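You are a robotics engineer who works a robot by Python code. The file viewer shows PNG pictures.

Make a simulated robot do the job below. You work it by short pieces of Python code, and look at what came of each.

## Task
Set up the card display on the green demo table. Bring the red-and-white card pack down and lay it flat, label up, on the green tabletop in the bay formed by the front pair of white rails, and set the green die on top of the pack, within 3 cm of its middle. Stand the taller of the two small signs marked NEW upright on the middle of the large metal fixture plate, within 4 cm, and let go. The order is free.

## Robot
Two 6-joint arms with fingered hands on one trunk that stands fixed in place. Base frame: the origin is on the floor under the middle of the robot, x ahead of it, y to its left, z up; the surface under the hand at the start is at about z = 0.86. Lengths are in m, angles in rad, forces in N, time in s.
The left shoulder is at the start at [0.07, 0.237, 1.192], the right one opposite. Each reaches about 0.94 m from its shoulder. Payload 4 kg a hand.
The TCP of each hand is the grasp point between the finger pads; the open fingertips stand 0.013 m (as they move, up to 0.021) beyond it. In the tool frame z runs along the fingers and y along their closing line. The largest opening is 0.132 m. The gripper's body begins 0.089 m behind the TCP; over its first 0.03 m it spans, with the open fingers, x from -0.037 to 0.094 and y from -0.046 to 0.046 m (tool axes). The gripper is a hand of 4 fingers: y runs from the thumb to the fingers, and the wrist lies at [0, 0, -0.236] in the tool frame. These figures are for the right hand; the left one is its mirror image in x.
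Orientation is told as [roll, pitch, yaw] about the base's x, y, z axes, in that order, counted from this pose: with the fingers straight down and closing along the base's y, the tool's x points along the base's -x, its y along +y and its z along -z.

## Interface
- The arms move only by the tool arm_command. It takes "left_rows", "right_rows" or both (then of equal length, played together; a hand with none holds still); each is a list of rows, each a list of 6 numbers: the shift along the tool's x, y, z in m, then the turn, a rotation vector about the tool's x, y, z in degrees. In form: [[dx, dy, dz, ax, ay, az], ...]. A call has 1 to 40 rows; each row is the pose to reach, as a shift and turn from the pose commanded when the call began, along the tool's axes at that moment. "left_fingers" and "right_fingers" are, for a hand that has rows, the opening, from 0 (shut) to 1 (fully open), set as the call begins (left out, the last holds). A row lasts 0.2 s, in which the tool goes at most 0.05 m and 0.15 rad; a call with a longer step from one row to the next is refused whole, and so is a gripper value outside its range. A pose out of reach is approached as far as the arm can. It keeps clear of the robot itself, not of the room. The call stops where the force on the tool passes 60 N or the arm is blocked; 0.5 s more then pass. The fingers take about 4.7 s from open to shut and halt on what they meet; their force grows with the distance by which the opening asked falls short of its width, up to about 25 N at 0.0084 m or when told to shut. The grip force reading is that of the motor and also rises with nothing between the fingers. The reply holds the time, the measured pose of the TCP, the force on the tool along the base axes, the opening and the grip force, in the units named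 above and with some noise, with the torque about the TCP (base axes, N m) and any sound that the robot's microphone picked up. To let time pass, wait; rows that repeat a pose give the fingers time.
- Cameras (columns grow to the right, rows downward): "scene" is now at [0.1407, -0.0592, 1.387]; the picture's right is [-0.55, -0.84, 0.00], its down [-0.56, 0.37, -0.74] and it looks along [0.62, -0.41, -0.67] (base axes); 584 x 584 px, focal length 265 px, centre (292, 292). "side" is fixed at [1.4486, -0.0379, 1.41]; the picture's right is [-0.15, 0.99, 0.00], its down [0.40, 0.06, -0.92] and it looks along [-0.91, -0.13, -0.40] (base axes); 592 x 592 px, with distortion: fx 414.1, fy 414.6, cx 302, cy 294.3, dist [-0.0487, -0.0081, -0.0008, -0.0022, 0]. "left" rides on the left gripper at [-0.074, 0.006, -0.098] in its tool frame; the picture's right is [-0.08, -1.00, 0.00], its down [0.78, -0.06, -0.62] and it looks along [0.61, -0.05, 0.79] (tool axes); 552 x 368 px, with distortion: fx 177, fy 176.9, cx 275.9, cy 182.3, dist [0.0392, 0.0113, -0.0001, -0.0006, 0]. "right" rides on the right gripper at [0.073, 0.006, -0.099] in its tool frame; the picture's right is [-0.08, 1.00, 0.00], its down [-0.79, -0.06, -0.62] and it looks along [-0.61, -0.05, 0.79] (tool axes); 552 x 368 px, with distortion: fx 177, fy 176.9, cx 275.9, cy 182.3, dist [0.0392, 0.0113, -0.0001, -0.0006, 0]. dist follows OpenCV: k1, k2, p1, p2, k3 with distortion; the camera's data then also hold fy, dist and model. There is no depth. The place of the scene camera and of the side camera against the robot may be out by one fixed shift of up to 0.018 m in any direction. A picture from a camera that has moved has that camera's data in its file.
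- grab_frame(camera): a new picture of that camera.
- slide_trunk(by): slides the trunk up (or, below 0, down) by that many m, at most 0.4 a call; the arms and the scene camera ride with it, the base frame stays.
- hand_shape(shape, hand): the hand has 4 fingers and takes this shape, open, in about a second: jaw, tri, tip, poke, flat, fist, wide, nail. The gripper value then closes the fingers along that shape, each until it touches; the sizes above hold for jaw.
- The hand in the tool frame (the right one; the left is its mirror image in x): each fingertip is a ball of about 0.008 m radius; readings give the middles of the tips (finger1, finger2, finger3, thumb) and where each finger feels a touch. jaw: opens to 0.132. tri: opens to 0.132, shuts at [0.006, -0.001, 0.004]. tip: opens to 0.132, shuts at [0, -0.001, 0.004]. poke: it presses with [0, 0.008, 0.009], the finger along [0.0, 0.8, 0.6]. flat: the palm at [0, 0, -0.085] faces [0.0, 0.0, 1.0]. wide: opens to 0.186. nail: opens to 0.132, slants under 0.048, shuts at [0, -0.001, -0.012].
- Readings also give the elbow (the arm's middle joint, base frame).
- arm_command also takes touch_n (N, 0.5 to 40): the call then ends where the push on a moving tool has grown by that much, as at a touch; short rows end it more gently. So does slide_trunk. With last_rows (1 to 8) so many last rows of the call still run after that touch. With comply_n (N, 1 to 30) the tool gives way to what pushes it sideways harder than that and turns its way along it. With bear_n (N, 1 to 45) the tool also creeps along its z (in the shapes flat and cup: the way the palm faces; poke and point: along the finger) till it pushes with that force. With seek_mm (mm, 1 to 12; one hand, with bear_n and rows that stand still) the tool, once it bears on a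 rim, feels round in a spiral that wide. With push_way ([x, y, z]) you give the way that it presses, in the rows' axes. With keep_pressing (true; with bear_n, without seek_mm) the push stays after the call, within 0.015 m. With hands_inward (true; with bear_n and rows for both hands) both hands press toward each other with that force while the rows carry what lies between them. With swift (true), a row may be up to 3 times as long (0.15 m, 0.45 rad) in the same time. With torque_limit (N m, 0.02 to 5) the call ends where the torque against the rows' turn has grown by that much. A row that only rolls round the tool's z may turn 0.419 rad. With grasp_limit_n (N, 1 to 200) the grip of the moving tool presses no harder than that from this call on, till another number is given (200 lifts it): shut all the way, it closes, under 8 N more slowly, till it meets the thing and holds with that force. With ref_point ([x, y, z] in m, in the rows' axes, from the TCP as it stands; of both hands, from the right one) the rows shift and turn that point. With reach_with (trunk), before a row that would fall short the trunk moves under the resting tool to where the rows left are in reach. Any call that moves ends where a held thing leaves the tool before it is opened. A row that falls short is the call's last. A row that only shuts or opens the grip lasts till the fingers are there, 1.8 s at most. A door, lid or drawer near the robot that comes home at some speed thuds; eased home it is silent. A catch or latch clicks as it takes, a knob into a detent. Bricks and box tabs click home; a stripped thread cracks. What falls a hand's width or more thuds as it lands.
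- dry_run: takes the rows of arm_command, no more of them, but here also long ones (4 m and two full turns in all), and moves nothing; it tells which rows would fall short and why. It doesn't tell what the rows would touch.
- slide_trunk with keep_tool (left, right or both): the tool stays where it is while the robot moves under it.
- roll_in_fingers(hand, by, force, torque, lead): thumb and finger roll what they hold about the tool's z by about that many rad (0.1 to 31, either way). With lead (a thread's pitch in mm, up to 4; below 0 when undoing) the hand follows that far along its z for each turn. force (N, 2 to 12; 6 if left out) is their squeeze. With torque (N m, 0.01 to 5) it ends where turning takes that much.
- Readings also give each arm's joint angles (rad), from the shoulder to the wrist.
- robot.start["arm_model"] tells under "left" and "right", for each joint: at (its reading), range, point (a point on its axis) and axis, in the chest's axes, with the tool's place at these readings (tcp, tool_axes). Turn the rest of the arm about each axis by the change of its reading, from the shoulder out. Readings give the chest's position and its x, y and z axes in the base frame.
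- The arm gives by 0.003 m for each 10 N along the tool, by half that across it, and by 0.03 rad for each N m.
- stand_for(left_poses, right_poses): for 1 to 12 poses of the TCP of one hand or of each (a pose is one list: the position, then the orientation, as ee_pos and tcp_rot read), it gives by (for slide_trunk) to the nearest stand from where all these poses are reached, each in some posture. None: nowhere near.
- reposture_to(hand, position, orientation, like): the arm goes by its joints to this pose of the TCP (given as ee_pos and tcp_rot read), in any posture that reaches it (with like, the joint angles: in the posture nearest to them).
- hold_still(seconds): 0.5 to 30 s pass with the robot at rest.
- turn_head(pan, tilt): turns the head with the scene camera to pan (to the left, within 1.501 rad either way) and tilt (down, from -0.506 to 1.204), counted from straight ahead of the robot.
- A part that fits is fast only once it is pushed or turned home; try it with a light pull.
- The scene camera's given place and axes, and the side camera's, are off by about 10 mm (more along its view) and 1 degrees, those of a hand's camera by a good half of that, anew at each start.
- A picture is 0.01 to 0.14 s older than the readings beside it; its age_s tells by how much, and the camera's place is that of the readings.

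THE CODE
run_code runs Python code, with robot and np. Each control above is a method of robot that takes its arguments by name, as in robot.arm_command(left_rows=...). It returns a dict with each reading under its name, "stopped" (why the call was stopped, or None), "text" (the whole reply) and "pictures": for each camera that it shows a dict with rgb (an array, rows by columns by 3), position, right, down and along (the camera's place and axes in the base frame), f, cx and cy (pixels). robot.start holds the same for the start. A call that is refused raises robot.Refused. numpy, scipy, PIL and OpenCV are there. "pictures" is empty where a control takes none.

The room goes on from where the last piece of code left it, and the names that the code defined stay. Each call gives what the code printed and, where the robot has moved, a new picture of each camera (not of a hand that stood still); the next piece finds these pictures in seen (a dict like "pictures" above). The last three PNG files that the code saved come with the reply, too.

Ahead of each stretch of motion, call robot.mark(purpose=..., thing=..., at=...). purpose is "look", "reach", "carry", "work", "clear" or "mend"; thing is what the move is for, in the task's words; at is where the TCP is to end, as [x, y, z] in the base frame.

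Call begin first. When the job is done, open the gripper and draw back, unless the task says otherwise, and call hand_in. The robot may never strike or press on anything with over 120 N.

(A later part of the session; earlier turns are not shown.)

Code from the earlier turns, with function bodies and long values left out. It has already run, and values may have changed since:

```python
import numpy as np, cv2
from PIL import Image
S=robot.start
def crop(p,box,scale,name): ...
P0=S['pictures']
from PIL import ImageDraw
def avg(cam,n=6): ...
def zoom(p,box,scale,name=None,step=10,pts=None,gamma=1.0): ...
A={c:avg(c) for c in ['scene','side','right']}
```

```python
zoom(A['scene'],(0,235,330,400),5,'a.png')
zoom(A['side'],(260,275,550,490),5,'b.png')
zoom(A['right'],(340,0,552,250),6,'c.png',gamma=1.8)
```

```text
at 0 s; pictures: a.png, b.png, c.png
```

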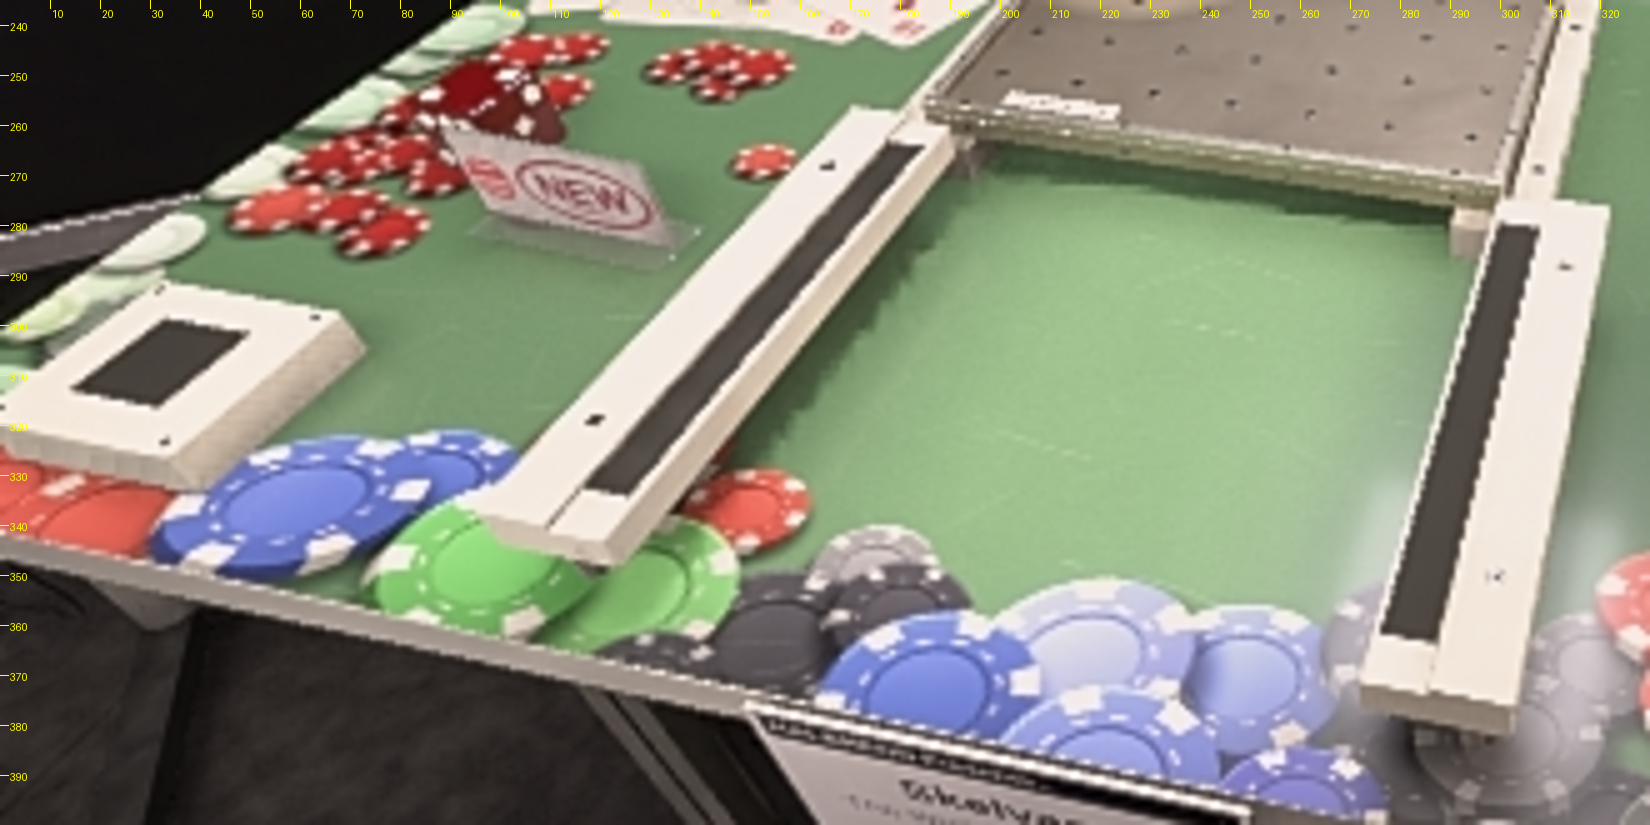

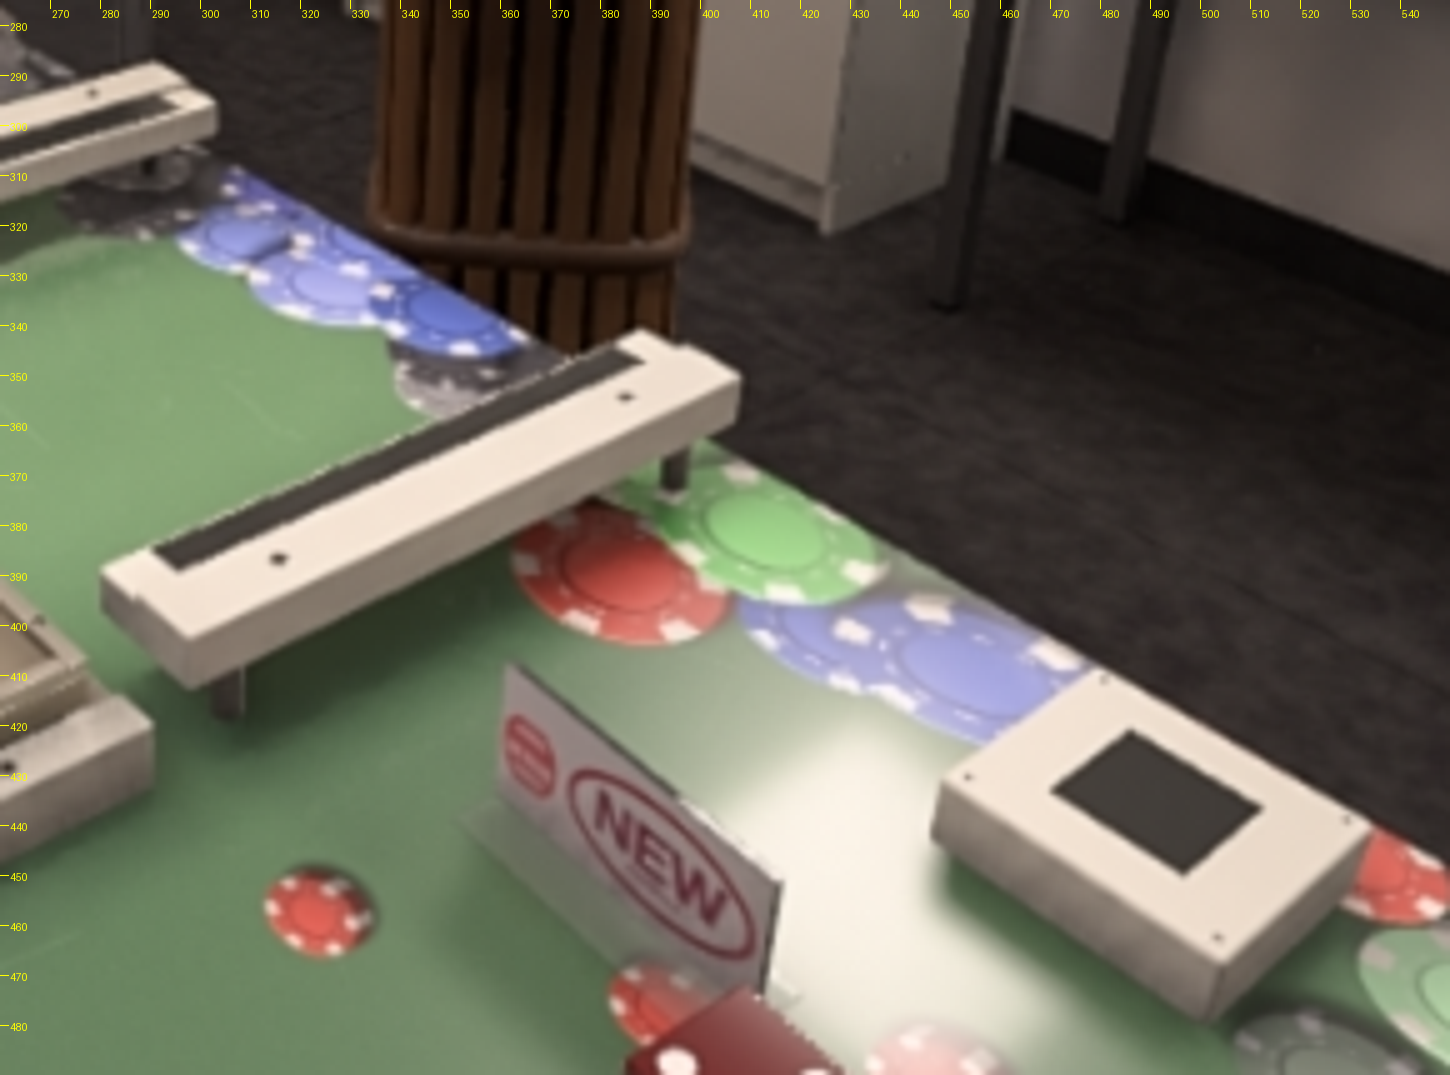

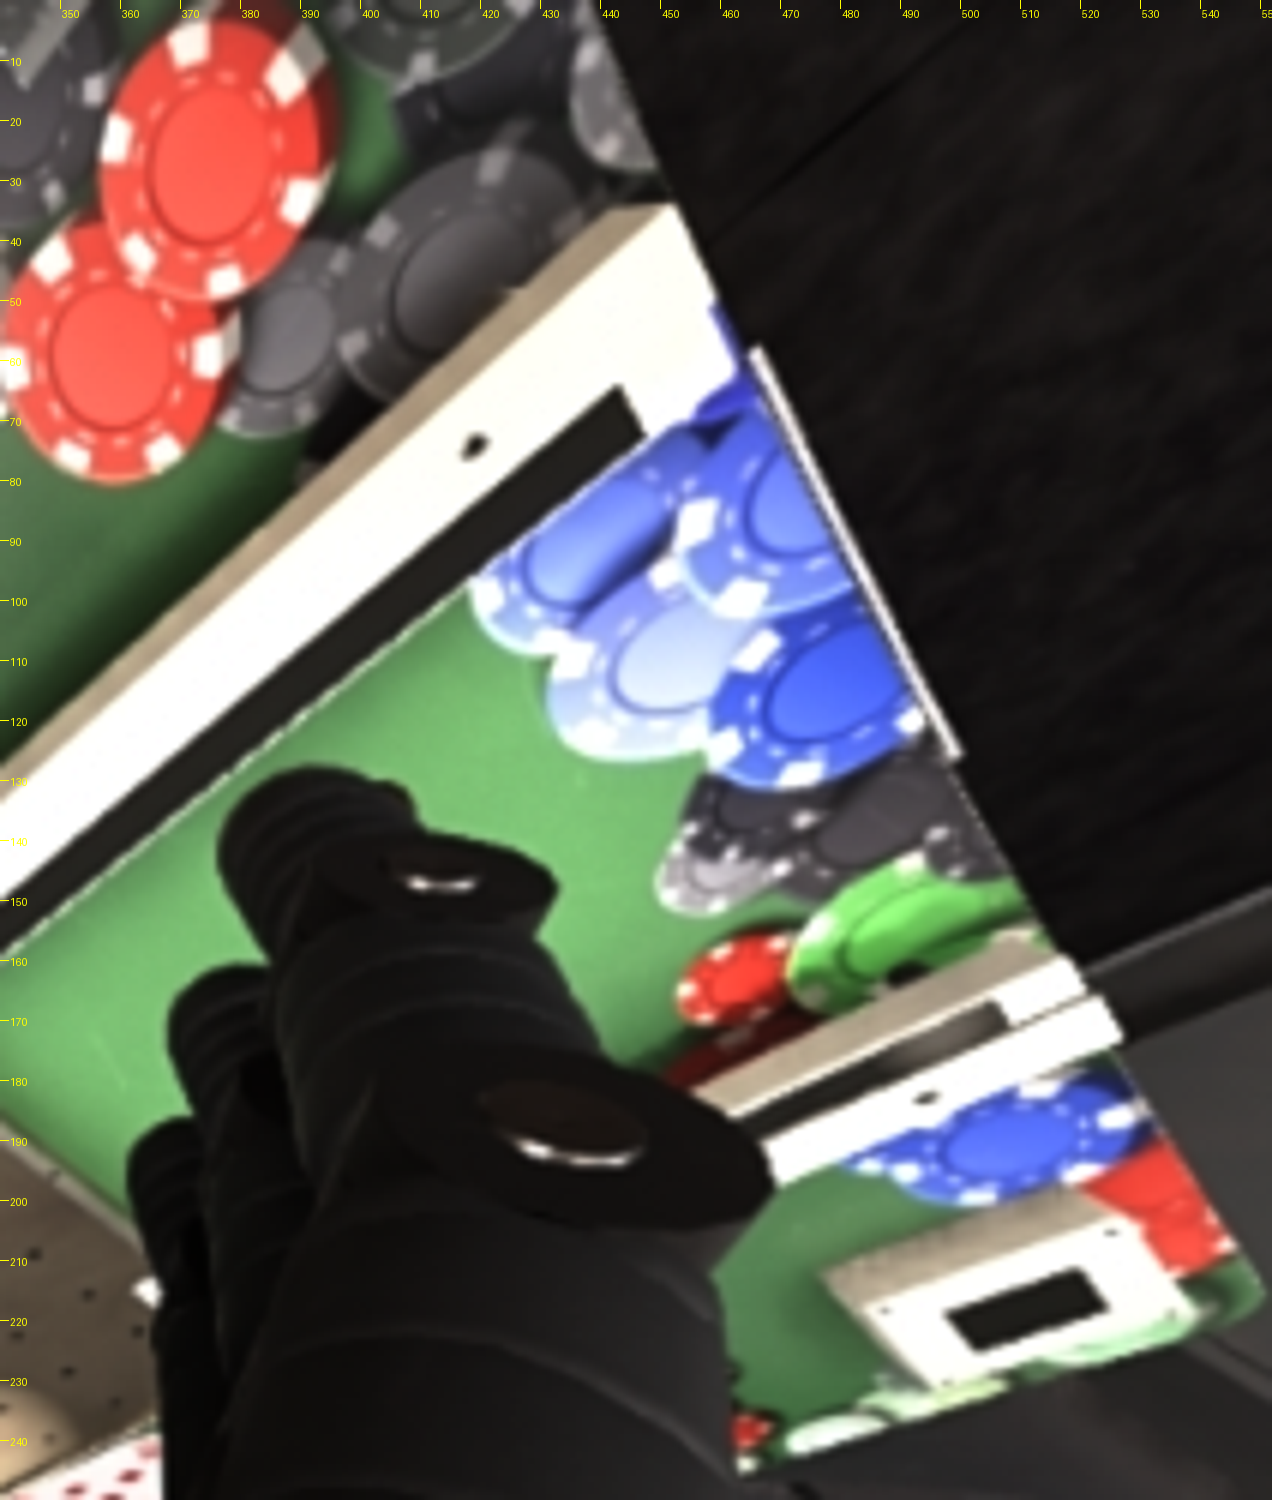

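```python
from scipy.spatial.transform import Rotation as Rot
from scipy.optimize import least_squares
def camR(p):
    M=np.stack([p['right'],p['down'],p['along']],1); u,s,vt=np.linalg.svd(M); return u@vt
def proj(p,X,c=None):
    R=camR(p); t=np.array(p['position'])
    if c is not None:
        t=t+R@c[:3]; R=R@Rot.from_rotvec(c[3:]).as_matrix()
    q=(np.atleast_2d(X)-t)@R; x=q[:,0]/q[:,2]; y=q[:,1]/q[:,2]
    if 'dist' in p:
        k1,k2,p1,p2,k3=p['dist']; r2=x*x+y*y; f=1+k1*r2+k2*r2**2+k3*r2**3
        x,y=x*f+2*p1*x*y+p2*(r2+2*x*x), y*f+p1*(r2+2*y*y)+2*p2*x*y
    return np.stack([p['cx']+p['f']*x,p['cy']+p.get('fy',p['f'])*y],1)
def ray(p,uv,c=None):
    R=camR(p); t=np.array(p['position'])
    if c is not None:
        t=t+R@c[:3]; R=R@Rot.from_rotvec(c[3:]).as_matrix()
    xd=(uv[0]-p['cx'])/p['f']; yd=(uv[1]-p['cy'])/p.get('fy',p['f']); x,y=xd,yd
    if 'dist' in p:
        k1,k2,p1,p2,k3=p['dist']
        for _ in range(50):
            r2=x*x+y*y; f=1+k1*r2+k2*r2**2+k3*r2**3
            x,y=(xd-2*p1*x*y-p2*(r2+2*x*x))/f,(yd-p1*(r2+2*y*y)-2*p2*x*y)/f
    d=R@np.array([x,y,1]); return t,d/np.linalg.norm(d)
def onz(p,uv,z,c=None):
    t,d=ray(p,uv,c); return t+d*(z-t[2])/d[2]
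def tri(rays):
    M=np.zeros((3,3));b=np.zeros(3)
    for t,d in rays:
        Q=np.eye(3)-np.outer(d,d);M+=Q;b+=Q@t
    X=np.linalg.solve(M,b); return X,[np.linalg.norm(np.cross(X-t,d)) for t,d in rays]
R0=np.diag([-1.,1,-1])
def toolR(rpy): return Rot.from_euler('xyz',rpy).as_matrix()@R0
def rpy_of(R): return Rot.from_matrix(R@R0).as_euler('xyz')
def tipsW(r,h): return np.array(r[h+'_ee_pos'])+np.array(r[h+'_fingertips'])@toolR(r[h+'_tcp_rot']).T
np.set_printoptions(precision=4,suppress=True,linewidth=150)
tr=tipsW(S,'right');tl=tipsW(S,'left')
zoom(A['scene'],(380,130,490,210),10,'a.png',pts=proj(A['scene'],tr),gamma=.7)
i1=zoom(A['side'],(135,140,225,205),10,pts=proj(A['side'],tr),gamma=.6)
i2=zoom(A['side'],(490,190,580,255),10,pts=proj(A['side'],tl),gamma=.6)
Image.fromarray(np.vstack([np.array(i1),np.array(i2)])).save('b.png')
zoom(A['right'],(100,100,480,300),4,'c.png',pts=proj(A['right'],tr),gamma=.6,step=20)
print(proj(A['scene'],tr),proj(A['side'],tr),proj(A['side'],tl),proj(A['right'],tr))
```

```text
[[419.9546 198.3222]
 [408.5436 193.0473]
 [397.2169 188.3995]
 [461.1843 175.0158]] [[207.4824 193.1318]
 [204.4198 194.2615]
 [200.8594 195.955 ]
 [151.325  192.9083]] [[568.7167 244.325 ]
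 [564.5677 241.6235]
 [560.1753 239.2091]
 [500.5939 237.7923]] [[396.3893 133.9952]
 [385.3393 165.8284]
 [374.783  191.7782]
 [173.6284 180.7771]]
at 0 s; pictures: a.png, b.png, c.png
```

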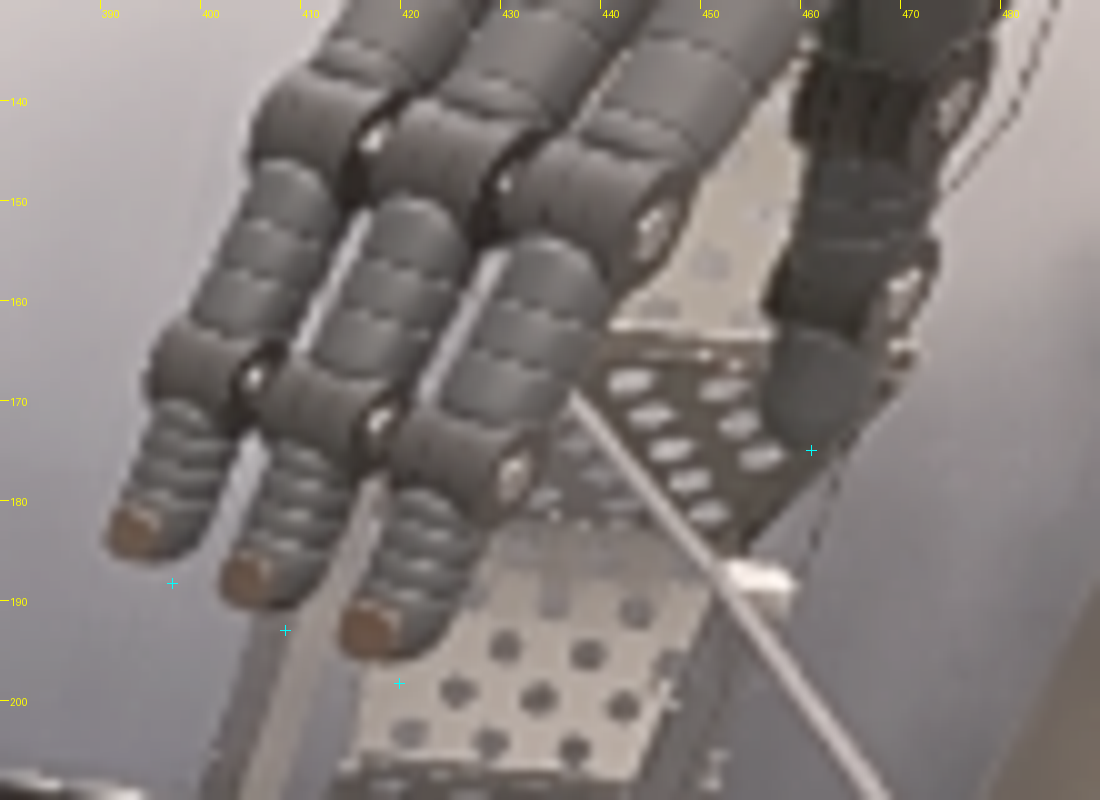

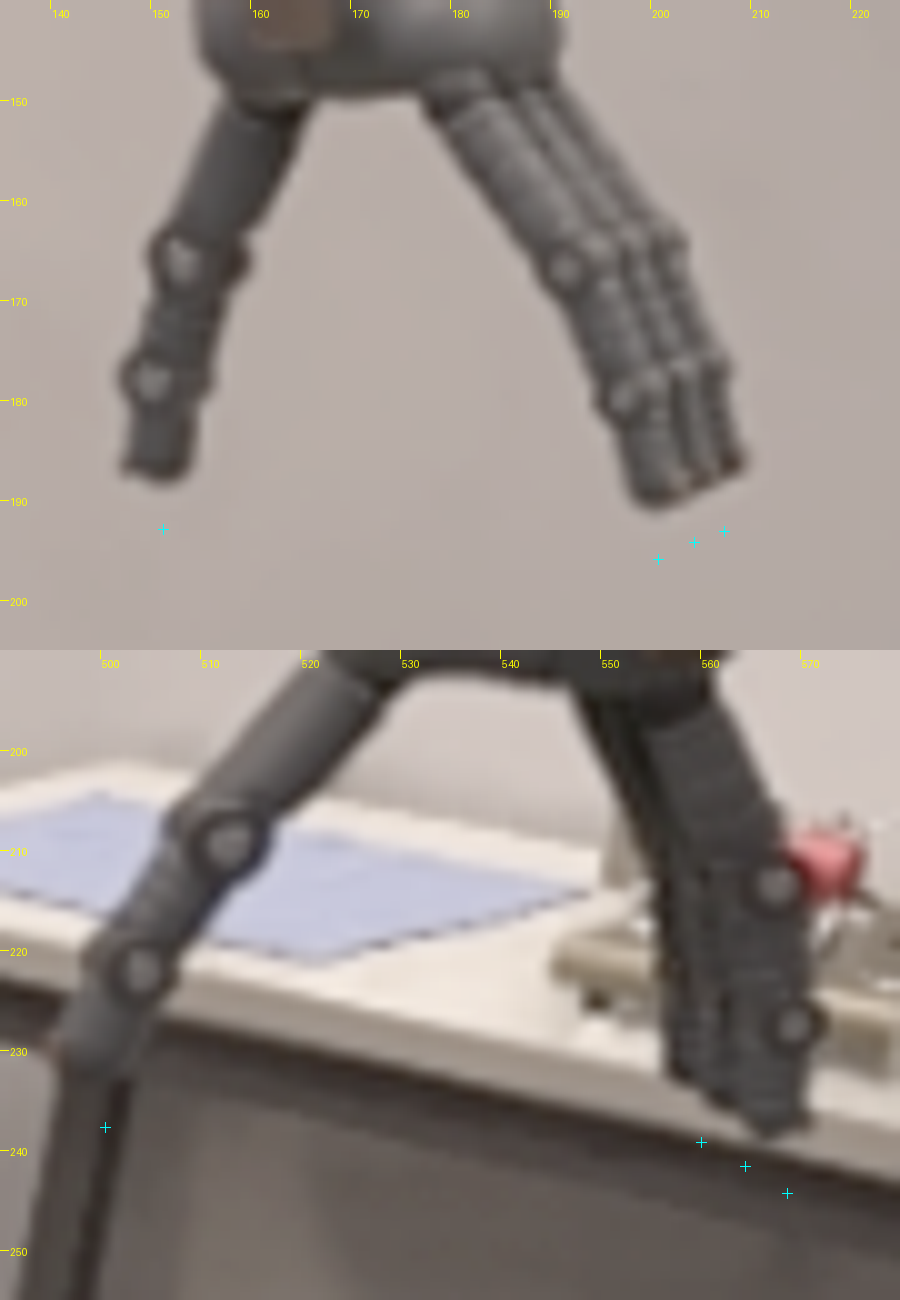

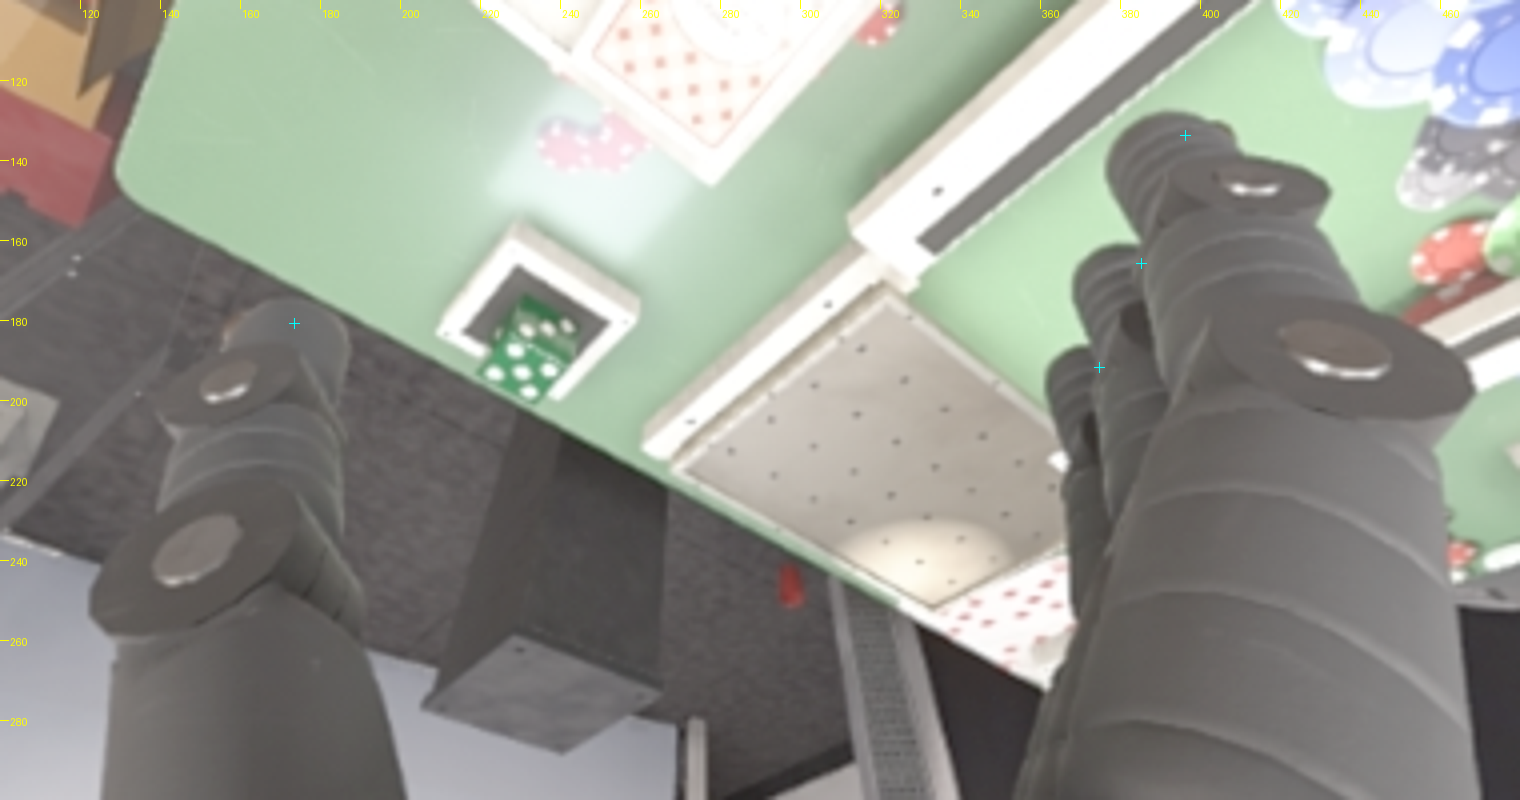

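```python
V={'S':(A['scene'],'scene'),'D':(A['side'],'side'),'R':(A['right'],'right')}
OBS=[]  # (pt, view, uv, sigma)
def ob(name,view,xy,sc=1,org=(0,0),sig=0.4): OBS.append((name,view,np.array(xy,float)/sc+np.array(org),sig))
s8=dict(sc=8,org=(160,205)); s5=dict(sc=5,org=(0,235)); s7=dict(sc=7,org=(340,220))
d6=dict(sc=6,org=(60,300)); d5=dict(sc=5,org=(260,275)); d10=dict(sc=10,org=(140,235))
ra=dict(sc=6,org=(200,0)); rb=dict(sc=6,org=(340,0))
for n,s,d,r in [('h00',(479,172),(630,888),(828,1473)),('h06',(1143,254),(337,387),(496,1277)),('h30',(323,356),(1116,673),None),('h36',(1073,460),(736,262),(692,1123)),('h13',(768,270),(618,546),(737,1343)),('h23',(729,335),(763,492),(802,1301))]:
    ob(n,'S',s,**s8);ob(n,'D',d,**d6)
    if r: ob(n,'R',r,**ra)
ob('rrf','S',(1224,666),**s8);ob('rrf','D',(938,68),**d6);ob('rrf','R',(807,886),**ra)
ob('rrn','S',(1497,576),**s5);ob('rrn','D',(93,93),**d5);ob('rrn','R',(474,446),**rb)
ob('lrf','S',(43,505),**s8);ob('lrf','D',(279,558),**d5)
ob('lrn','S',(595,419),**s5);ob('lrn','D',(626,397),**d5);ob('lrn','R',(926,1098),**rb)
ob('brf','S',(1241,284),**s8);ob('brf','R',(435,1232),**ra)
ob('brn','S',(1182,511),**s8);ob('brn','R',(642,1056),**ra)
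ob('lb1','S',(315,317),**s5);ob('lb1','D',(968,777),**d5);ob('lb1','R',(885,1310),**rb)
ob('lb2','S',(165,441),**s5);ob('lb2','D',(1104,679),**d5);ob('lb2','R',(1111,1232),**rb)
ob('lb3','S',(160,290),**s5);ob('lb3','D',(1217,938),**d5)
ob('die','S',(167,93),**s7);ob('die','D',(190,90),**d6);ob('die','R',(183,1159),**ra)
ob('st1','S',(178,611),**s7);ob('st1','R',(773,519),**ra)
ob('st2','S',(648,686),**s7);ob('st2','R',(402,90),**ra)
ob('st3','S',(185,344),**s7,sig=1);ob('st3','D',(320,544),**d10)
ob('su1','S',(640,723),**s7);ob('su1','R',(464,28),**ra)
ob('c1','S',(765,161),**s5);ob('c1','D',(318,912),**d5)
ob('c2','S',(937,688),**s5,sig=1);ob('c2','D',(447,314),**d5,sig=1);ob('c2','R',(837,683),**rb,sig=1)
ob('c3','S',(297,502),**s5,sig=1);ob('c3','D',(980,672),**d5,sig=1);ob('c3','R',(1012,1143),**rb,sig=1)
ob('c4','S',(1017,588),sc=3,org=(0,160),sig=1);ob('c4','R',(952,356),**ra,sig=1)
ANC=[('S',tr[0],(419.7,191.0),1),('S',tr[1],(407.5,186.2),1),('S',tr[2],(396,181.6),1),('S',tr[3],(460.5,170.5),1),
('D',tr[2],(200.7,187.9),.7),('D',tr[3],(151.3,185.5),.7),('D',tl[3],(499.3,229.5),.8),('D',tl[0],(567,235.3),.8),
('R',tr[0],(391.5,141.5),2),('R',tr[1],(380,172),2),('R',tr[2],(371.5,196),2),('R',tr[3],(175,186),2)]
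LEV=[['h00','h06','h30','h36','h13','h23'],['rrf','rrn'],['lrf','lrn'],['brf','brn'],['lb1','lb2','lb3'],['st1','st2','st3'],['c1','c2','c3','c4']]
C={k:np.zeros(6) for k in ['scene','side','right']}
PRI={'scene':(0.012,0.017),'side':(0.012,0.017),'right':(0.005,0.01)}
def BA(verbose=True):
    global C,PT
    names=sorted({o[0] for o in OBS if sum(q[0]==o[0] for q in OBS)>1}); cams=list(C)
    X0=[tri([ray(V[o[1]][0],o[2],C[V[o[1]][1]]) for o in OBS if o[0]==n])[0] for n in names]
    x0=np.concatenate([C[c] for c in cams]+X0); nc=len(cams)
    def un(x): return {c:x[6*i:6*i+6] for i,c in enumerate(cams)},{n:x[6*nc+3*i:6*nc+3*i+3] for i,n in enumerate(names)}
    byv={v:[o for o in OBS if o[1]==v and o[0] in names] for v in V}
    def f(x):
        c,P=un(x); r=[]
        for v,os in byv.items():
            if os: r.append(((proj(V[v][0],np.array([P[o[0]] for o in os]),c[V[v][1]])-np.array([o[2] for o in os]))/np.array([o[3] for o in os])[:,None]).ravel())
        for v,X,uv,s in ANC: r.append((proj(V[v][0],X,c[V[v][1]])[0]-uv)/s)
        for k in cams: r.append(c[k][:3]/PRI[k][0]); r.append(c[k][3:]/PRI[k][1])
        for g in LEV:
            z=np.array([P[n][2] for n in g]); r.append((z-z.mean())/0.0005)
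        return np.concatenate(r)
    s=least_squares(f,x0,loss='soft_l1',f_scale=2,x_scale=0.01); C,PT=un(s.x)
    if verbose:
        print('cost',s.cost,len(s.fun),len(x0))
        for k in C: print(k,C[k])
        for n in names: print(n,PT[n],[ (o[1],round(float(np.linalg.norm(proj(V[o[1]][0],PT[n],C[V[o[1]][1]])[0]-o[2])),1)) for o in OBS if o[0]==n])
        for v,X,uv,s_ in ANC: print(v,proj(V[v][0],X,C[V[v][1]])[0]-uv)
BA()
def T(*a):
    rs=[ray(V[v][0],np.array(xy,float)/k['sc']+np.array(k['org']),C[V[v][1]]) for v,xy,k in a]
    X,e=tri(rs); return X,np.round(e,4)
dc=dict(sc=10,org=(345,395))
print('tall top L',T(('S',(357,866),s7),('D',(1085,213),d10)))
print('tall top R',T(('S',(686,925),s7),('D',(947,149),d10)))
print('tall bot L',T(('S',(293,1003),s7),('D',(1090,392),d10)))
print('low top R',T(('S',(632,160),s5),('D',(170,122),dc)))
print('low top L',T(('S',(440,125),s5),('D',(712,562),dc)))
print('pack NL',T(('S',(220,566),s7),('D',(762,365),d10),('R',(755,533),ra)))
print('pack NR',T(('S',(515,601),s7),('R',(517,280),ra)))
print('pack FL',T(('S',(203,317),s7),('D',(340,467),d10)))
print('pack FR',T(('S',(462,346),s7),('D',(228,380),d10),('R',(256,683),ra)))
print('line NL',T(('S',(242,544),s7),('R',(714,537),ra)))
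print('line NR',T(('S',(490,578),s7),('R',(519,338),ra)))
print('line FL',T(('S',(226,335),s7),('R',(470,822),ra)))
print('line FR',T(('S',(447,360),s7),('R',(288,682),ra)))
```

```text
cost 10.767331812575106 186 90
scene [ 0.0024  0.0075  0.0114 -0.0063  0.0148 -0.0158]
side [ 0.0074  0.0169 -0.0038 -0.0036 -0.0042 -0.0003]
right [ 0.0023 -0.0041 -0.0021 -0.0008 -0.0073  0.0044]
brf [ 0.7505 -0.5706  0.8911] [('S', 0.1), ('R', 0.1)]
brn [ 0.6354 -0.4561  0.8911] [('S', 0.0), ('R', 0.0)]
c1 [ 0.9302 -0.0727  0.8593] [('S', 0.2), ('D', 0.1)]
c2 [ 0.509  -0.0492  0.8593] [('S', 0.8), ('D', 0.9), ('R', 0.7)]
c3 [0.7699 0.1742 0.8593] [('S', 0.5), ('D', 0.5), ('R', 0.0)]
c4 [ 0.3654 -0.3521  0.8594] [('S', 0.5), ('R', 0.3)]
die [ 0.6409 -0.679   0.9412] [('S', 0.1), ('D', 0.0), ('R', 0.0)]
h00 [ 0.9909 -0.3248  0.9013] [('S', 0.3), ('D', 0.1), ('R', 0.3)]
h06 [ 0.7788 -0.5379  0.9013] [('S', 0.1), ('D', 0.1), ('R', 0.1)]
h13 [ 0.8496 -0.3957  0.9013] [('S', 0.2), ('D', 0.1), ('R', 0.0)]
h23 [ 0.8143 -0.3605  0.9013] [('S', 0.1), ('D', 0.0), ('R', 0.1)]
h30 [ 0.8848 -0.2187  0.9012] [('S', 0.2), ('D', 0.1)]
h36 [ 0.6723 -0.4314  0.9012] [('S', 0.1), ('D', 0.1), ('R', 0.0)]
lb1 [0.8668 0.1495 0.8894] [('S', 0.2), ('D', 0.1), ('R', 0.1)]
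lb2 [0.8065 0.2094 0.8894] [('S', 0.0), ('D', 0.1), ('R', 0.1)]
lb3 [0.9333 0.2164 0.8893] [('S', 0.2), ('D', 0.1)]
lrf [ 0.8156 -0.1004  0.9199] [('S', 0.3), ('D', 0.2)]
lrn [0.6804 0.0339 0.9198] [('S', 0.3), ('D', 0.3), ('R', 0.1)]
rrf [ 0.5326 -0.3959  0.9199] [('S', 0.2), ('D', 0.2), ('R', 0.3)]
rrn [ 0.3948 -0.2589  0.9198] [('S', 0.1), ('D', 0.1), ('R', 0.1)]
st1 [ 0.3898 -0.4316  0.9546] [('S', 0.1), ('R', 0.0)]
st2 [ 0.2898 -0.5324  0.9545] [('S', 0.2), ('R', 0.1)]
st3 [ 0.4888 -0.5347  0.9546] [('S', 0.2), ('D', 0.1)]
su1 [ 0.2813 -0.5165  0.9549] [('S', 0.2), ('R', 0.1)]
S [-0.7053  0.666 ]
S [-0.057   0.0431]
S [-0.0361 -0.1179]
S [ 0.2314 -0.5503]
D [-0.5073  0.414 ]
D [-0.2751  0.0711]
D [-0.3    -0.1052]
D [0.0833 0.4004]
R [ 0.2734 -0.7968]
R [ 1.7239 -0.7   ]
R [0.4789 0.3196]
R [-1.1474  0.6138]
tall top L (array([ 0.2799, -0.3758,  0.9877]), array([0.0004, 0.0004]))
tall top R (array([ 0.2235, -0.4358,  0.9864]), array([0.0016, 0.0016]))
tall bot L (array([ 0.2796, -0.3758,  0.9273]), array([0.0017, 0.0017]))
low top R (array([ 0.869 , -0.0122,  0.9244]), array([0.0006, 0.0006]))
low top L (array([0.9609, 0.0726, 0.9233]), array([0.0005, 0.0005]))
pack NL (array([ 0.3879, -0.4417,  0.9735]), array([0.0017, 0.0011, 0.0014]))
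pack NR (array([ 0.3268, -0.5068,  0.9732]), array([0.0001, 0.0001]))
pack FL (array([ 0.481 , -0.5297,  0.9743]), array([0.0004, 0.0004]))
pack FR (array([ 0.4183, -0.5936,  0.974 ]), array([0.0017, 0.0014, 0.0005]))
line NL (array([ 0.3888, -0.4528,  0.9744]), array([0., 0.]))
line NR (array([ 0.3376, -0.5071,  0.9743]), array([0.0007, 0.0007]))
line FL (array([ 0.4697, -0.5298,  0.9731]), array([0., 0.]))
line FR (array([ 0.4171, -0.5833,  0.9753]), array([0.0009, 0.0009]))
at 0 s; pictures: none, as the robot has not moved
```

```python
U=np.array([1,-1,0])/2**.5; W=np.array([1,1,0])/2**.5; Z=np.array([0,0,1.])
def uv(X): return np.array([X@U,X@W,X[2]])
def OZ(v,xy,k,z): return onz(V[v][0],np.array(xy,float)/k['sc']+np.array(k['org']),z,C[V[v][1]])
ln=[OZ('R',p,ra,0.9742) for p in [(714,537),(519,338),(288,682),(470,822)]]
print('pack line',[uv(x) for x in ln]); pc=np.mean(ln,0); print('pack c',pc,uv(pc))
d=(ln[3]-ln[0])+(ln[2]-ln[1]); print('ang',np.degrees(np.arctan2(d[1],d[0])))
d=(ln[0]-ln[1])+(ln[3]-ln[2]); print('ang',np.degrees(np.arctan2(d[1],d[0]))-90)
print('pack corners',[uv(OZ('R',p,ra,0.9742)) for p in [(755,533),(517,280),(256,683)]],[uv(OZ('S',p,s7,0.9742)) for p in [(220,566),(515,601),(462,346),(203,317)]])
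print('block',uv(T(('S',(547,533),s7),('R',(363,384),ra))[0]))
for z in (0.965,0.97): print([uv(OZ('R',p,ra,z)) for p in [(381,298),(428,347),(371,430),(326,386)]])
print('stand',[uv(OZ('R',p,ra,0.9546)) for p in [(803,514),(402,35),(95,587),(467,878)]])
print('die pips',[uv(T(('S',s,s7),('D',d,d6),('R',r,ra))[0]) for s,d,r in [((137,76),(163,112),(195,1188)),((199,82),(149,87),(142,1160)),((201,112),(220,69),(173,1125)),((135,105),(234,93),(224,1156))]])
print('die corners',[uv(OZ('D',p,d6,0.941)) for p in [(120,82),(234,57),(271,99),(143,131)]],[uv(OZ('S',p,s7,0.941)) for p in [(114,62),(222,70),(226,127),(107,113)]])
print('die base',uv(T(('S',(236,249),s7),('R',(176,995),ra))[0]),uv(T(('S',(57,226),s7),('R',(318,1083),ra),('D',(342,210),d6))[0]),uv(T(('D',(93,186),d6),('R',(90,1098),ra))[0]))
print('plate',[uv(T(('S',s,s8),('D',d,d6))[0]) for s,d in [((460,97),(478,1028)),((1227,190),(168,380)),((1125,530),(820,182)),((198,402),(1305,640))]], uv((PT['h13']+PT['h23'])/2))
for n in ['rrf','rrn','lrf','lrn','su1']: print(n,uv(PT[n]))
AM=S['arm_model']
def fk(q,h='right',chest=np.array(S['chest position']),full=False):
    m=AM[h]; R=np.eye(3); t=np.zeros(3); pts=[]
    for i in range(7):
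        a=np.array(m['axis'][i]); p=np.array(m['point'][i]); pts.append(R@p+t+chest)
        if not a.any(): continue
        Ri=Rot.from_rotvec(a/np.linalg.norm(a)*(q[i]-m['at'][i])).as_matrix()
        t=t+R@(p-Ri@p); R=R@Ri
    P=R@np.array(m['tcp'])+t+chest; Rt=R@np.array(m['tool_axes']).T
    return (P,Rt,pts) if full else (P,Rt)
idx=[0,1,3,4,5,6]
def ik(P,R,q0,h='right',dz=0):
    rg=np.array(AM[h]['range'])[idx]; ch=np.array(S['chest position'])+[0,0,dz]
    def f(x):
        q=np.zeros(7);q[idx]=x;p,r=fk(q,h,ch); return np.concatenate([p-P,0.2*Rot.from_matrix(r@R.T).as_rotvec()])
    s=least_squares(f,np.clip(np.array(q0)[idx],rg[:,0]+1e-4,rg[:,1]-1e-4),bounds=(rg[:,0],rg[:,1]))
    q=np.zeros(7);q[idx]=s.x;return q,np.linalg.norm(s.fun)
def RY(yaw,tilt=0): return toolR([0,-np.radians(tilt),np.radians(yaw)])  # tilt>0: fingers lean toward heading yaw
q0=np.array(S['right_joint angles'])
for nm,P,R in [('pack',[.4035,-.518,.972],RY(-44)),('bay',[.606,-.18,.877],RY(-45)),('die15',[.641,-.679,.92],RY(-45,15)),('die22',[.641,-.679,.92],RY(-45,22)),('dieplace',[.606,-.18,.91],RY(-45,20)),
  ('sign45',[.252,-.406,.965],RY(45,35)),('sign-135',[.252,-.406,.965],RY(-135,-35)),('plate45',[.832,-.378,1.007],RY(45,35)),('plate45b',[.832,-.378,1.007],RY(45,45)),('plate30',[.832,-.378,1.007],RY(30,35)),('plate20',[.832,-.378,1.007],RY(20,35)),('plate-135',[.832,-.378,1.007],RY(-135,-45))]:
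    q,e=ik(np.array(P),R,q0); print(nm,q,round(e,4),fk(q,full=True)[2][3],R[:,2])
```

```text
pack line [array([ 0.5952, -0.0452,  0.9742]), array([ 0.5976, -0.1192,  0.9742]), array([ 0.7082, -0.1167,  0.9742]), array([ 0.7063, -0.0428,  0.9742])]
pack c [ 0.4036 -0.5182  0.9742] [ 0.6518 -0.081   0.9742]
ang -43.73970323538425
ang -43.33974008759972
pack corners [array([ 0.587 , -0.0369,  0.9742]), array([ 0.5894, -0.1274,  0.9742]), array([ 0.715 , -0.1242,  0.9742])] [array([ 0.5837, -0.0384,  0.9742]), array([ 0.5884, -0.1268,  0.9742]), array([ 0.7181, -0.1248,  0.9742]), array([ 0.7142, -0.0342,  0.9742])]
block [ 0.6325 -0.1447  0.9659]
[array([ 0.615 , -0.1519,  0.965 ]), array([ 0.6149, -0.136 ,  0.965 ]), array([ 0.6396, -0.1366,  0.965 ]), array([ 0.6396, -0.1521,  0.965 ])]
[array([ 0.6147, -0.1517,  0.97  ]), array([ 0.6146, -0.1362,  0.97  ]), array([ 0.6389, -0.1367,  0.97  ]), array([ 0.639 , -0.1519,  0.97  ])]
stand [array([ 0.5742, -0.0236,  0.9546]), array([ 0.5745, -0.1771,  0.9546]), array([ 0.7303, -0.1773,  0.9546]), array([ 0.7303, -0.0235,  0.9546])]
die pips [array([ 0.9463, -0.0128,  0.9408]), array([ 0.9466, -0.0413,  0.941 ]), array([ 0.9185, -0.0416,  0.9412]), array([ 0.919 , -0.0129,  0.9412])]
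die corners [array([ 0.9557, -0.0532,  0.941 ]), array([ 0.9111, -0.05  ,  0.941 ]), array([0.9077, 0.0012, 0.941 ]), array([0.9566, 0.0005, 0.941 ])] [array([ 0.9565, -0.0022,  0.941 ]), array([ 0.9611, -0.052 ,  0.941 ]), array([ 0.9093, -0.053 ,  0.941 ]), array([ 0.9087, -0.0003,  0.941 ])]
die base [ 0.8909 -0.0685  0.89  ] [0.8913 0.0135 0.8895] [ 0.9737 -0.0693  0.8904]
plate [array([0.9807, 0.5006, 0.9074]), array([0.9813, 0.1417, 0.9084]), array([0.7328, 0.1423, 0.9087]), array([0.7306, 0.4973, 0.9074])] [0.8556 0.3209 0.9013]
rrf [0.6565 0.0967 0.9199]
rrn [0.4622 0.0961 0.9198]
lrf [0.6477 0.5057 0.9199]
lrn [0.4571 0.5051 0.9198]
su1 [ 0.5641 -0.1664  0.9549]
pack [ 0.0455  1.5708  0.      1.9127 -1.5483  1.6901  2.6816] 0.0202 [ 0.1018 -0.5952  1.193 ] [ 0.  0. -1.]
bay [-0.7387  2.5656  0.      2.1195 -1.112  -0.0869  3.002 ] 0.1607 [ 0.296  -0.4321  1.3927] [ 0.  0. -1.]
die15 [-1.1191  2.4223  0.      0.8578 -0.4265  0.8364  1.9027] 0.0 [ 0.3267 -0.473   1.2811] [ 0.183  -0.183  -0.9659]
die22 [-1.0139  2.3867  0.      1.0557 -0.6763  0.642   2.0995] 0.0 [ 0.3086 -0.4825  1.303 ] [ 0.2649 -0.2649 -0.9272]
dieplace [-0.6477  2.5656  0.      2.1725 -0.105  -0.1289  1.9061] 0.1642 [ 0.2767 -0.4321  1.4124] [ 0.2418 -0.2418 -0.9397]
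sign45 [ 0.0527  1.5712  0.      2.5133 -1.5159  1.5959  1.7249] 0.1592 [ 0.1017 -0.5952  1.1934] [ 0.4056  0.4056 -0.8192]
sign-135 [-0.6567  1.7045  0.      1.5571 -0.4007  1.3982  3.002 ] 0.213 [ 0.1244 -0.592   1.2103] [ 0.4056  0.4056 -0.8192]
plate45 [-1.0045  2.5656  0.      1.1078 -2.3624 -0.7749  2.8803] 0.0938 [ 0.3409 -0.4321  1.3265] [ 0.4056  0.4056 -0.8192]
plate45b [-1.0497  2.5656  0.      1.0783 -2.2073 -0.8232  2.7768] 0.0755 [ 0.3467 -0.4321  1.3141] [ 0.5     0.5    -0.7071]
plate30 [-0.9512  2.5656  0.      1.2135 -2.317  -0.6149  3.0014] 0.0916 [ 0.3333 -0.4321  1.3407] [ 0.4967  0.2868 -0.8192]
plate20 [-0.9181  2.5656  0.      1.2961 -2.2169 -0.4936  3.002 ] 0.0941 [ 0.3282 -0.4321  1.3493] [ 0.539   0.1962 -0.8192]
plate-135 [-1.0498  2.5656  0.      1.0778  0.9346  0.8235  2.7768] 0.0755 [ 0.3467 -0.4321  1.3141] [ 0.5     0.5    -0.7071]
at 0 s; pictures: none, as the robot has not moved
```

```python
rng=np.random.default_rng(0)
RG=np.array(AM['right']['range'])
def ikall(P,R,dz=0):
    sols=[];best=9
    for q01 in [(0.3,0.6),(-0.5,2.2)]:
      for w in [(-1.5,1.2,1.5),(-1.5,1.2,-1.5),(1.5,-1.2,1.5),(1.5,-1.2,-1.5),(0,-1,0),(-1.5,-1,0),(1.5,1,0)]:
        q,e=ik(np.array(P),R,[q01[0],q01[1],0,1.5,*w],dz=dz); best=min(best,e)
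        if e<1e-3 and not any(np.abs(q-s).max()<.05 for s in sols): sols.append(q)
    return sols,best
np.set_printoptions(precision=3)
for dz in (0.1,0.25):
  print('dz',dz)
  for nm,P,R in [('start',S['right_ee_pos'],RY(0)),('pack',[.4035,-.518,.972],RY(-44)),('packup',[.4035,-.518,1.04],RY(-44)),('bay',[.606,-.18,.877],RY(-45)),('die25',[.641,-.679,.92],RY(-45,25)),('dieplace',[.606,-.18,.91],RY(-45,25)),
  ('sign45',[.252,-.406,.965],RY(45,30)),('plate45',[.832,-.378,1.007],RY(45,45)),('plate20',[.832,-.378,1.007],RY(10,30))]:
    ss,b=ikall(P,R,dz); print(nm,round(b,3))
    for q in ss: print('    ',q,fk(q,chest=np.array(S['chest position'])+[0,0,dz],full=True)[2][3])
```

```text
dz 0.1
start 0.002
pack 0.014
packup 0.02
bay 0.0
     [ 0.544 -0.132  0.     1.441 -0.123 -1.986 -0.767] [ 0.281 -0.19   1.004]
die25 0.0
     [ 0.645  0.716  0.     1.013 -2.756  1.365  1.996] [ 0.258 -0.472  1.095]
     [ 0.645  0.716  0.     1.013  0.386 -1.365 -1.146] [ 0.258 -0.472  1.095]
dieplace 0.0
     [ 0.366 -0.376  0.     1.695 -0.687 -1.713 -0.927] [ 0.219 -0.105  0.992]
sign45 0.136
plate45 0.001
     [ 1.296  0.379  0.     0.179 -2.282  1.225  0.244] [ 0.399 -0.369  1.231]
     [ 1.296  0.379  0.     0.178  0.859 -1.225 -2.897] [ 0.399 -0.369  1.231]
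plate20 0.0
     [ 1.048  0.263  0.     0.792 -2.822  1.363  1.212] [ 0.386 -0.33   1.146]
     [ 1.048  0.263  0.     0.792  0.32  -1.362 -1.93 ] [ 0.386 -0.33   1.146]
dz 0.25
start 0.027
pack 0.0
     [-0.2    1.046  0.     1.76  -2.12   1.469  2.503] [ 0.066 -0.547  1.259]
     [-0.2    1.046  0.     1.76   1.021 -1.468 -0.638] [ 0.066 -0.547  1.259]
     [-1.023  2.096  0.     1.76  -1.362  0.479  2.7  ] [ 0.24  -0.547  1.508]
     [-1.023  2.095  0.     1.76   1.779 -0.479 -0.441] [ 0.24  -0.547  1.508]
packup 0.0
     [-0.298  1.36   0.     1.87  -1.86   1.347  2.639] [ 0.078 -0.587  1.361]
     [-0.299  1.36   0.     1.87   1.282 -1.347 -0.502] [ 0.078 -0.587  1.361]
     [-0.624  1.782  0.     1.87  -1.583  0.917  2.711] [ 0.14  -0.587  1.484]
     [-0.623  1.781  0.     1.87   1.558 -0.918 -0.431] [ 0.14  -0.587  1.484]
bay 0.0
     [ 0.486 -0.105  0.     1.092 -0.093 -1.58  -0.737] [ 0.265 -0.199  1.141]
die25 0.0
     [ 0.739  0.582  0.     0.483 -2.848  0.917  1.892] [ 0.295 -0.434  1.242]
     [ 0.739  0.582  0.     0.483  0.293 -0.916 -1.249] [ 0.295 -0.434  1.241]
dieplace 0.0
     [ 0.273 -0.288  0.     1.393 -0.603 -1.38  -0.72 ] [ 0.193 -0.135  1.119]
sign45 0.065
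plate45 0.029
plate20 0.001
     [ 1.138  0.232  0.     0.179 -2.776  0.857  1.034] [ 0.4   -0.319  1.324]
     [ 1.138  0.232  0.     0.178  0.366 -0.856 -2.107] [ 0.4   -0.319  1.324]
at 0 s; pictures: none, as the robot has not moved
```

```python
m=AM['right']; AX=[np.array(a)/max(np.linalg.norm(a),1e-9) for a in m['axis']]; CH=np.array(S['chest position'])
def rot(a,t):
    K=np.array([[0,-a[2],a[1]],[a[2],0,-a[0]],[-a[1],a[0],0]]); return np.eye(3)+np.sin(t)*K+(1-np.cos(t))*K@K
PP=[np.array(p) for p in m['point']]; AT=np.array(m['at']); TA=np.array(m['tool_axes']).T; TC=np.array(m['tcp'])
def fkj(q,dz):
    R=np.eye(3);t=np.zeros(3);ps=[];as_=[]
    for i in idx:
        ps.append(R@PP[i]+t);as_.append(R@AX[i]);Ri=rot(AX[i],q[i]-AT[i]);t=t+R@(PP[i]-Ri@PP[i]);R=R@Ri
    o=CH+[0,0,dz]
    return R@TC+t+o,R@TA,np.array(ps)+o,np.array(as_)
def sp1(a,p,q):
    p=p-a*(a@p);q=q-a*(a@q);return np.arctan2(a@np.cross(p,q),p@q)
def sp2(a1,a2,p,q):  # rot(a1,t1) rot(a2,t2) p = q
    c=a1@a2;al=(c*(a2@p)-a1@q)/(c*c-1);be=(c*(a1@q)-a2@p)/(c*c-1);n=np.cross(a1,a2)
    g2=(p@p-al*al-be*be-2*al*be*c)/(n@n)
    if g2<0: return []
    out=[]
    for s in (1,-1):
        z=al*a1+be*a2+s*g2**.5*n; out.append((sp1(a1,z,q),sp1(a2,p,z)))
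    return out
WL=TA.T@(PP[5]-TC)
def wrap(x): return (x+np.pi)%(2*np.pi)-np.pi
def aik(P,R,dz,lim=True):
    w=np.array(P)+R@WL-CH-[0,0,dz]-PP[1]; d=np.linalg.norm(w)
    a=AX[3];u=PP[5]-PP[3];v=PP[1]-PP[3];up=u-a*(a@u);vp=v-a*(a@v);d2=d*d-(a@(u-v))**2
    c=(up@up+vp@vp-d2)/(2*np.linalg.norm(up)*np.linalg.norm(vp))
    if abs(c)>1: return []
    t0=sp1(a,up,vp); out=[]
    for t3 in (t0+np.arccos(c),t0-np.arccos(c)):
        q3=wrap(AT[3]+t3)
        if q3<0.0: continue
        R3=rot(a,t3);p=PP[3]+R3@u-PP[1]
        for a0,a1 in sp2(AX[0],AX[1],p,w):
            Ra=rot(AX[0],a0)@rot(AX[1],a1)@R3; Rw=Ra.T@R@TA.T
            for a4,a5 in sp2(AX[4],AX[5],AX[6],Rw@AX[6]):
                R6=(rot(AX[4],a4)@rot(AX[5],a5)).T@Rw; a6=sp1(AX[6],AX[5],R6@AX[5])
                q=wrap(AT+[a0,a1,0,t3,a4,a5,a6])
                if not lim or (np.all(q>=RG[:,0]-1e-6) and np.all(q<=RG[:,1]+1e-6)): out.append(q)
    return out
def nat(P,R,dz,lim=True):
    s=[q for q in aik(P,R,dz,lim) if q[1]<np.pi/2 and q[5]<0]
    return max(s,key=lambda q:q[3]) if s else None
print(nat([.606,-.18,.877],RY(-45),.25))
for dz in (0.15,0.26):
  for t in (-40,-30,-25,-20,-10,0,10,15,20,25):
    print(dz,t,[nat([.252,-.406,z],RY(45,t),dz,False) for z in (.965,1.0)])
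print()
for t in (15,20,25):
  for yw in (-10,10,25):
    print(t,yw,[nat([.832,-.378,1.007],RY(yw,t),dz,False) for dz in (.04,.12)])
```

```text
[ 0.486 -0.105  0.     1.092 -0.093 -1.58  -0.737]
0.15 -40 [array([-0.144,  0.386,  0.   ,  2.264, -0.219, -2.603, -2.558]), array([-0.089,  0.431,  0.   ,  2.323, -0.187, -2.713, -2.577])]
0.15 -30 [array([-0.217,  0.657,  0.   ,  2.352,  0.469, -2.463, -2.017]), array([-0.162,  0.747,  0.   ,  2.406,  0.669, -2.523, -1.876])]
0.15 -25 [array([-0.284,  0.857,  0.   ,  2.389,  0.756, -2.27 , -1.792]), array([-0.241,  0.998,  0.   ,  2.442,  0.969, -2.258, -1.646])]
0.15 -20 [array([-0.401,  1.158,  0.   ,  2.421,  0.994, -1.94 , -1.598]), None]
0.15 -10 [None, None]
0.15 0 [None, None]
0.15 10 [None, None]
0.15 15 [None, None]
0.15 20 [None, None]
0.15 25 [None, None]
0.26 -40 [array([-0.236,  0.263,  0.   ,  2.022, -0.289, -2.273, -2.493]), array([-0.219,  0.298,  0.   ,  2.108, -0.272, -2.375, -2.516])]
0.26 -30 [array([-0.311,  0.428,  0.   ,  2.122,  0.081, -2.193, -2.269]), array([-0.293,  0.492,  0.   ,  2.204,  0.17 , -2.286, -2.217])]
0.26 -25 [array([-0.36 ,  0.535,  0.   ,  2.164,  0.27 , -2.108, -2.145]), array([-0.346,  0.62 ,  0.   ,  2.245,  0.389, -2.181, -2.06 ])]
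0.26 -20 [array([-0.42 ,  0.66 ,  0.   ,  2.2  ,  0.447, -1.983, -2.023]), array([-0.415,  0.777,  0.   ,  2.28 ,  0.587, -2.021, -1.911])]
0.26 -10 [array([-0.594,  0.987,  0.   ,  2.251,  0.735, -1.592, -1.794]), array([-0.667,  1.281,  0.   ,  2.329,  0.903, -1.446, -1.594])]
0.26 0 [None, None]
0.26 10 [None, None]
0.26 15 [None, None]
0.26 20 [None, None]
0.26 25 [None, None]

15 -10 [None, None]
15 10 [None, None]
15 25 [None, None]
20 -10 [array([ 1.319,  0.19 ,  0.   ,  0.5  ,  0.048, -1.473, -1.568]), array([ 1.254,  0.186,  0.   ,  0.396,  0.057, -1.305, -1.569])]
20 10 [array([ 1.38 ,  0.228,  0.   ,  0.374,  0.175, -1.435, -1.957]), None]
20 25 [None, None]
25 -10 [array([ 1.185,  0.198,  0.   ,  0.745,  0.071, -1.5  , -1.553]), array([ 1.097,  0.194,  0.   ,  0.681,  0.081, -1.349, -1.55 ])]
25 10 [array([ 1.22 ,  0.248,  0.   ,  0.666,  0.246, -1.488, -1.931]), array([ 1.138,  0.243,  0.   ,  0.591,  0.263, -1.334, -1.955])]
25 25 [array([ 1.321,  0.274,  0.   ,  0.462,  0.342, -1.45 , -2.244]), array([ 1.286,  0.267,  0.   ,  0.298,  0.361, -1.261, -2.304])]
at 0 s; pictures: none, as the robot has not moved
```

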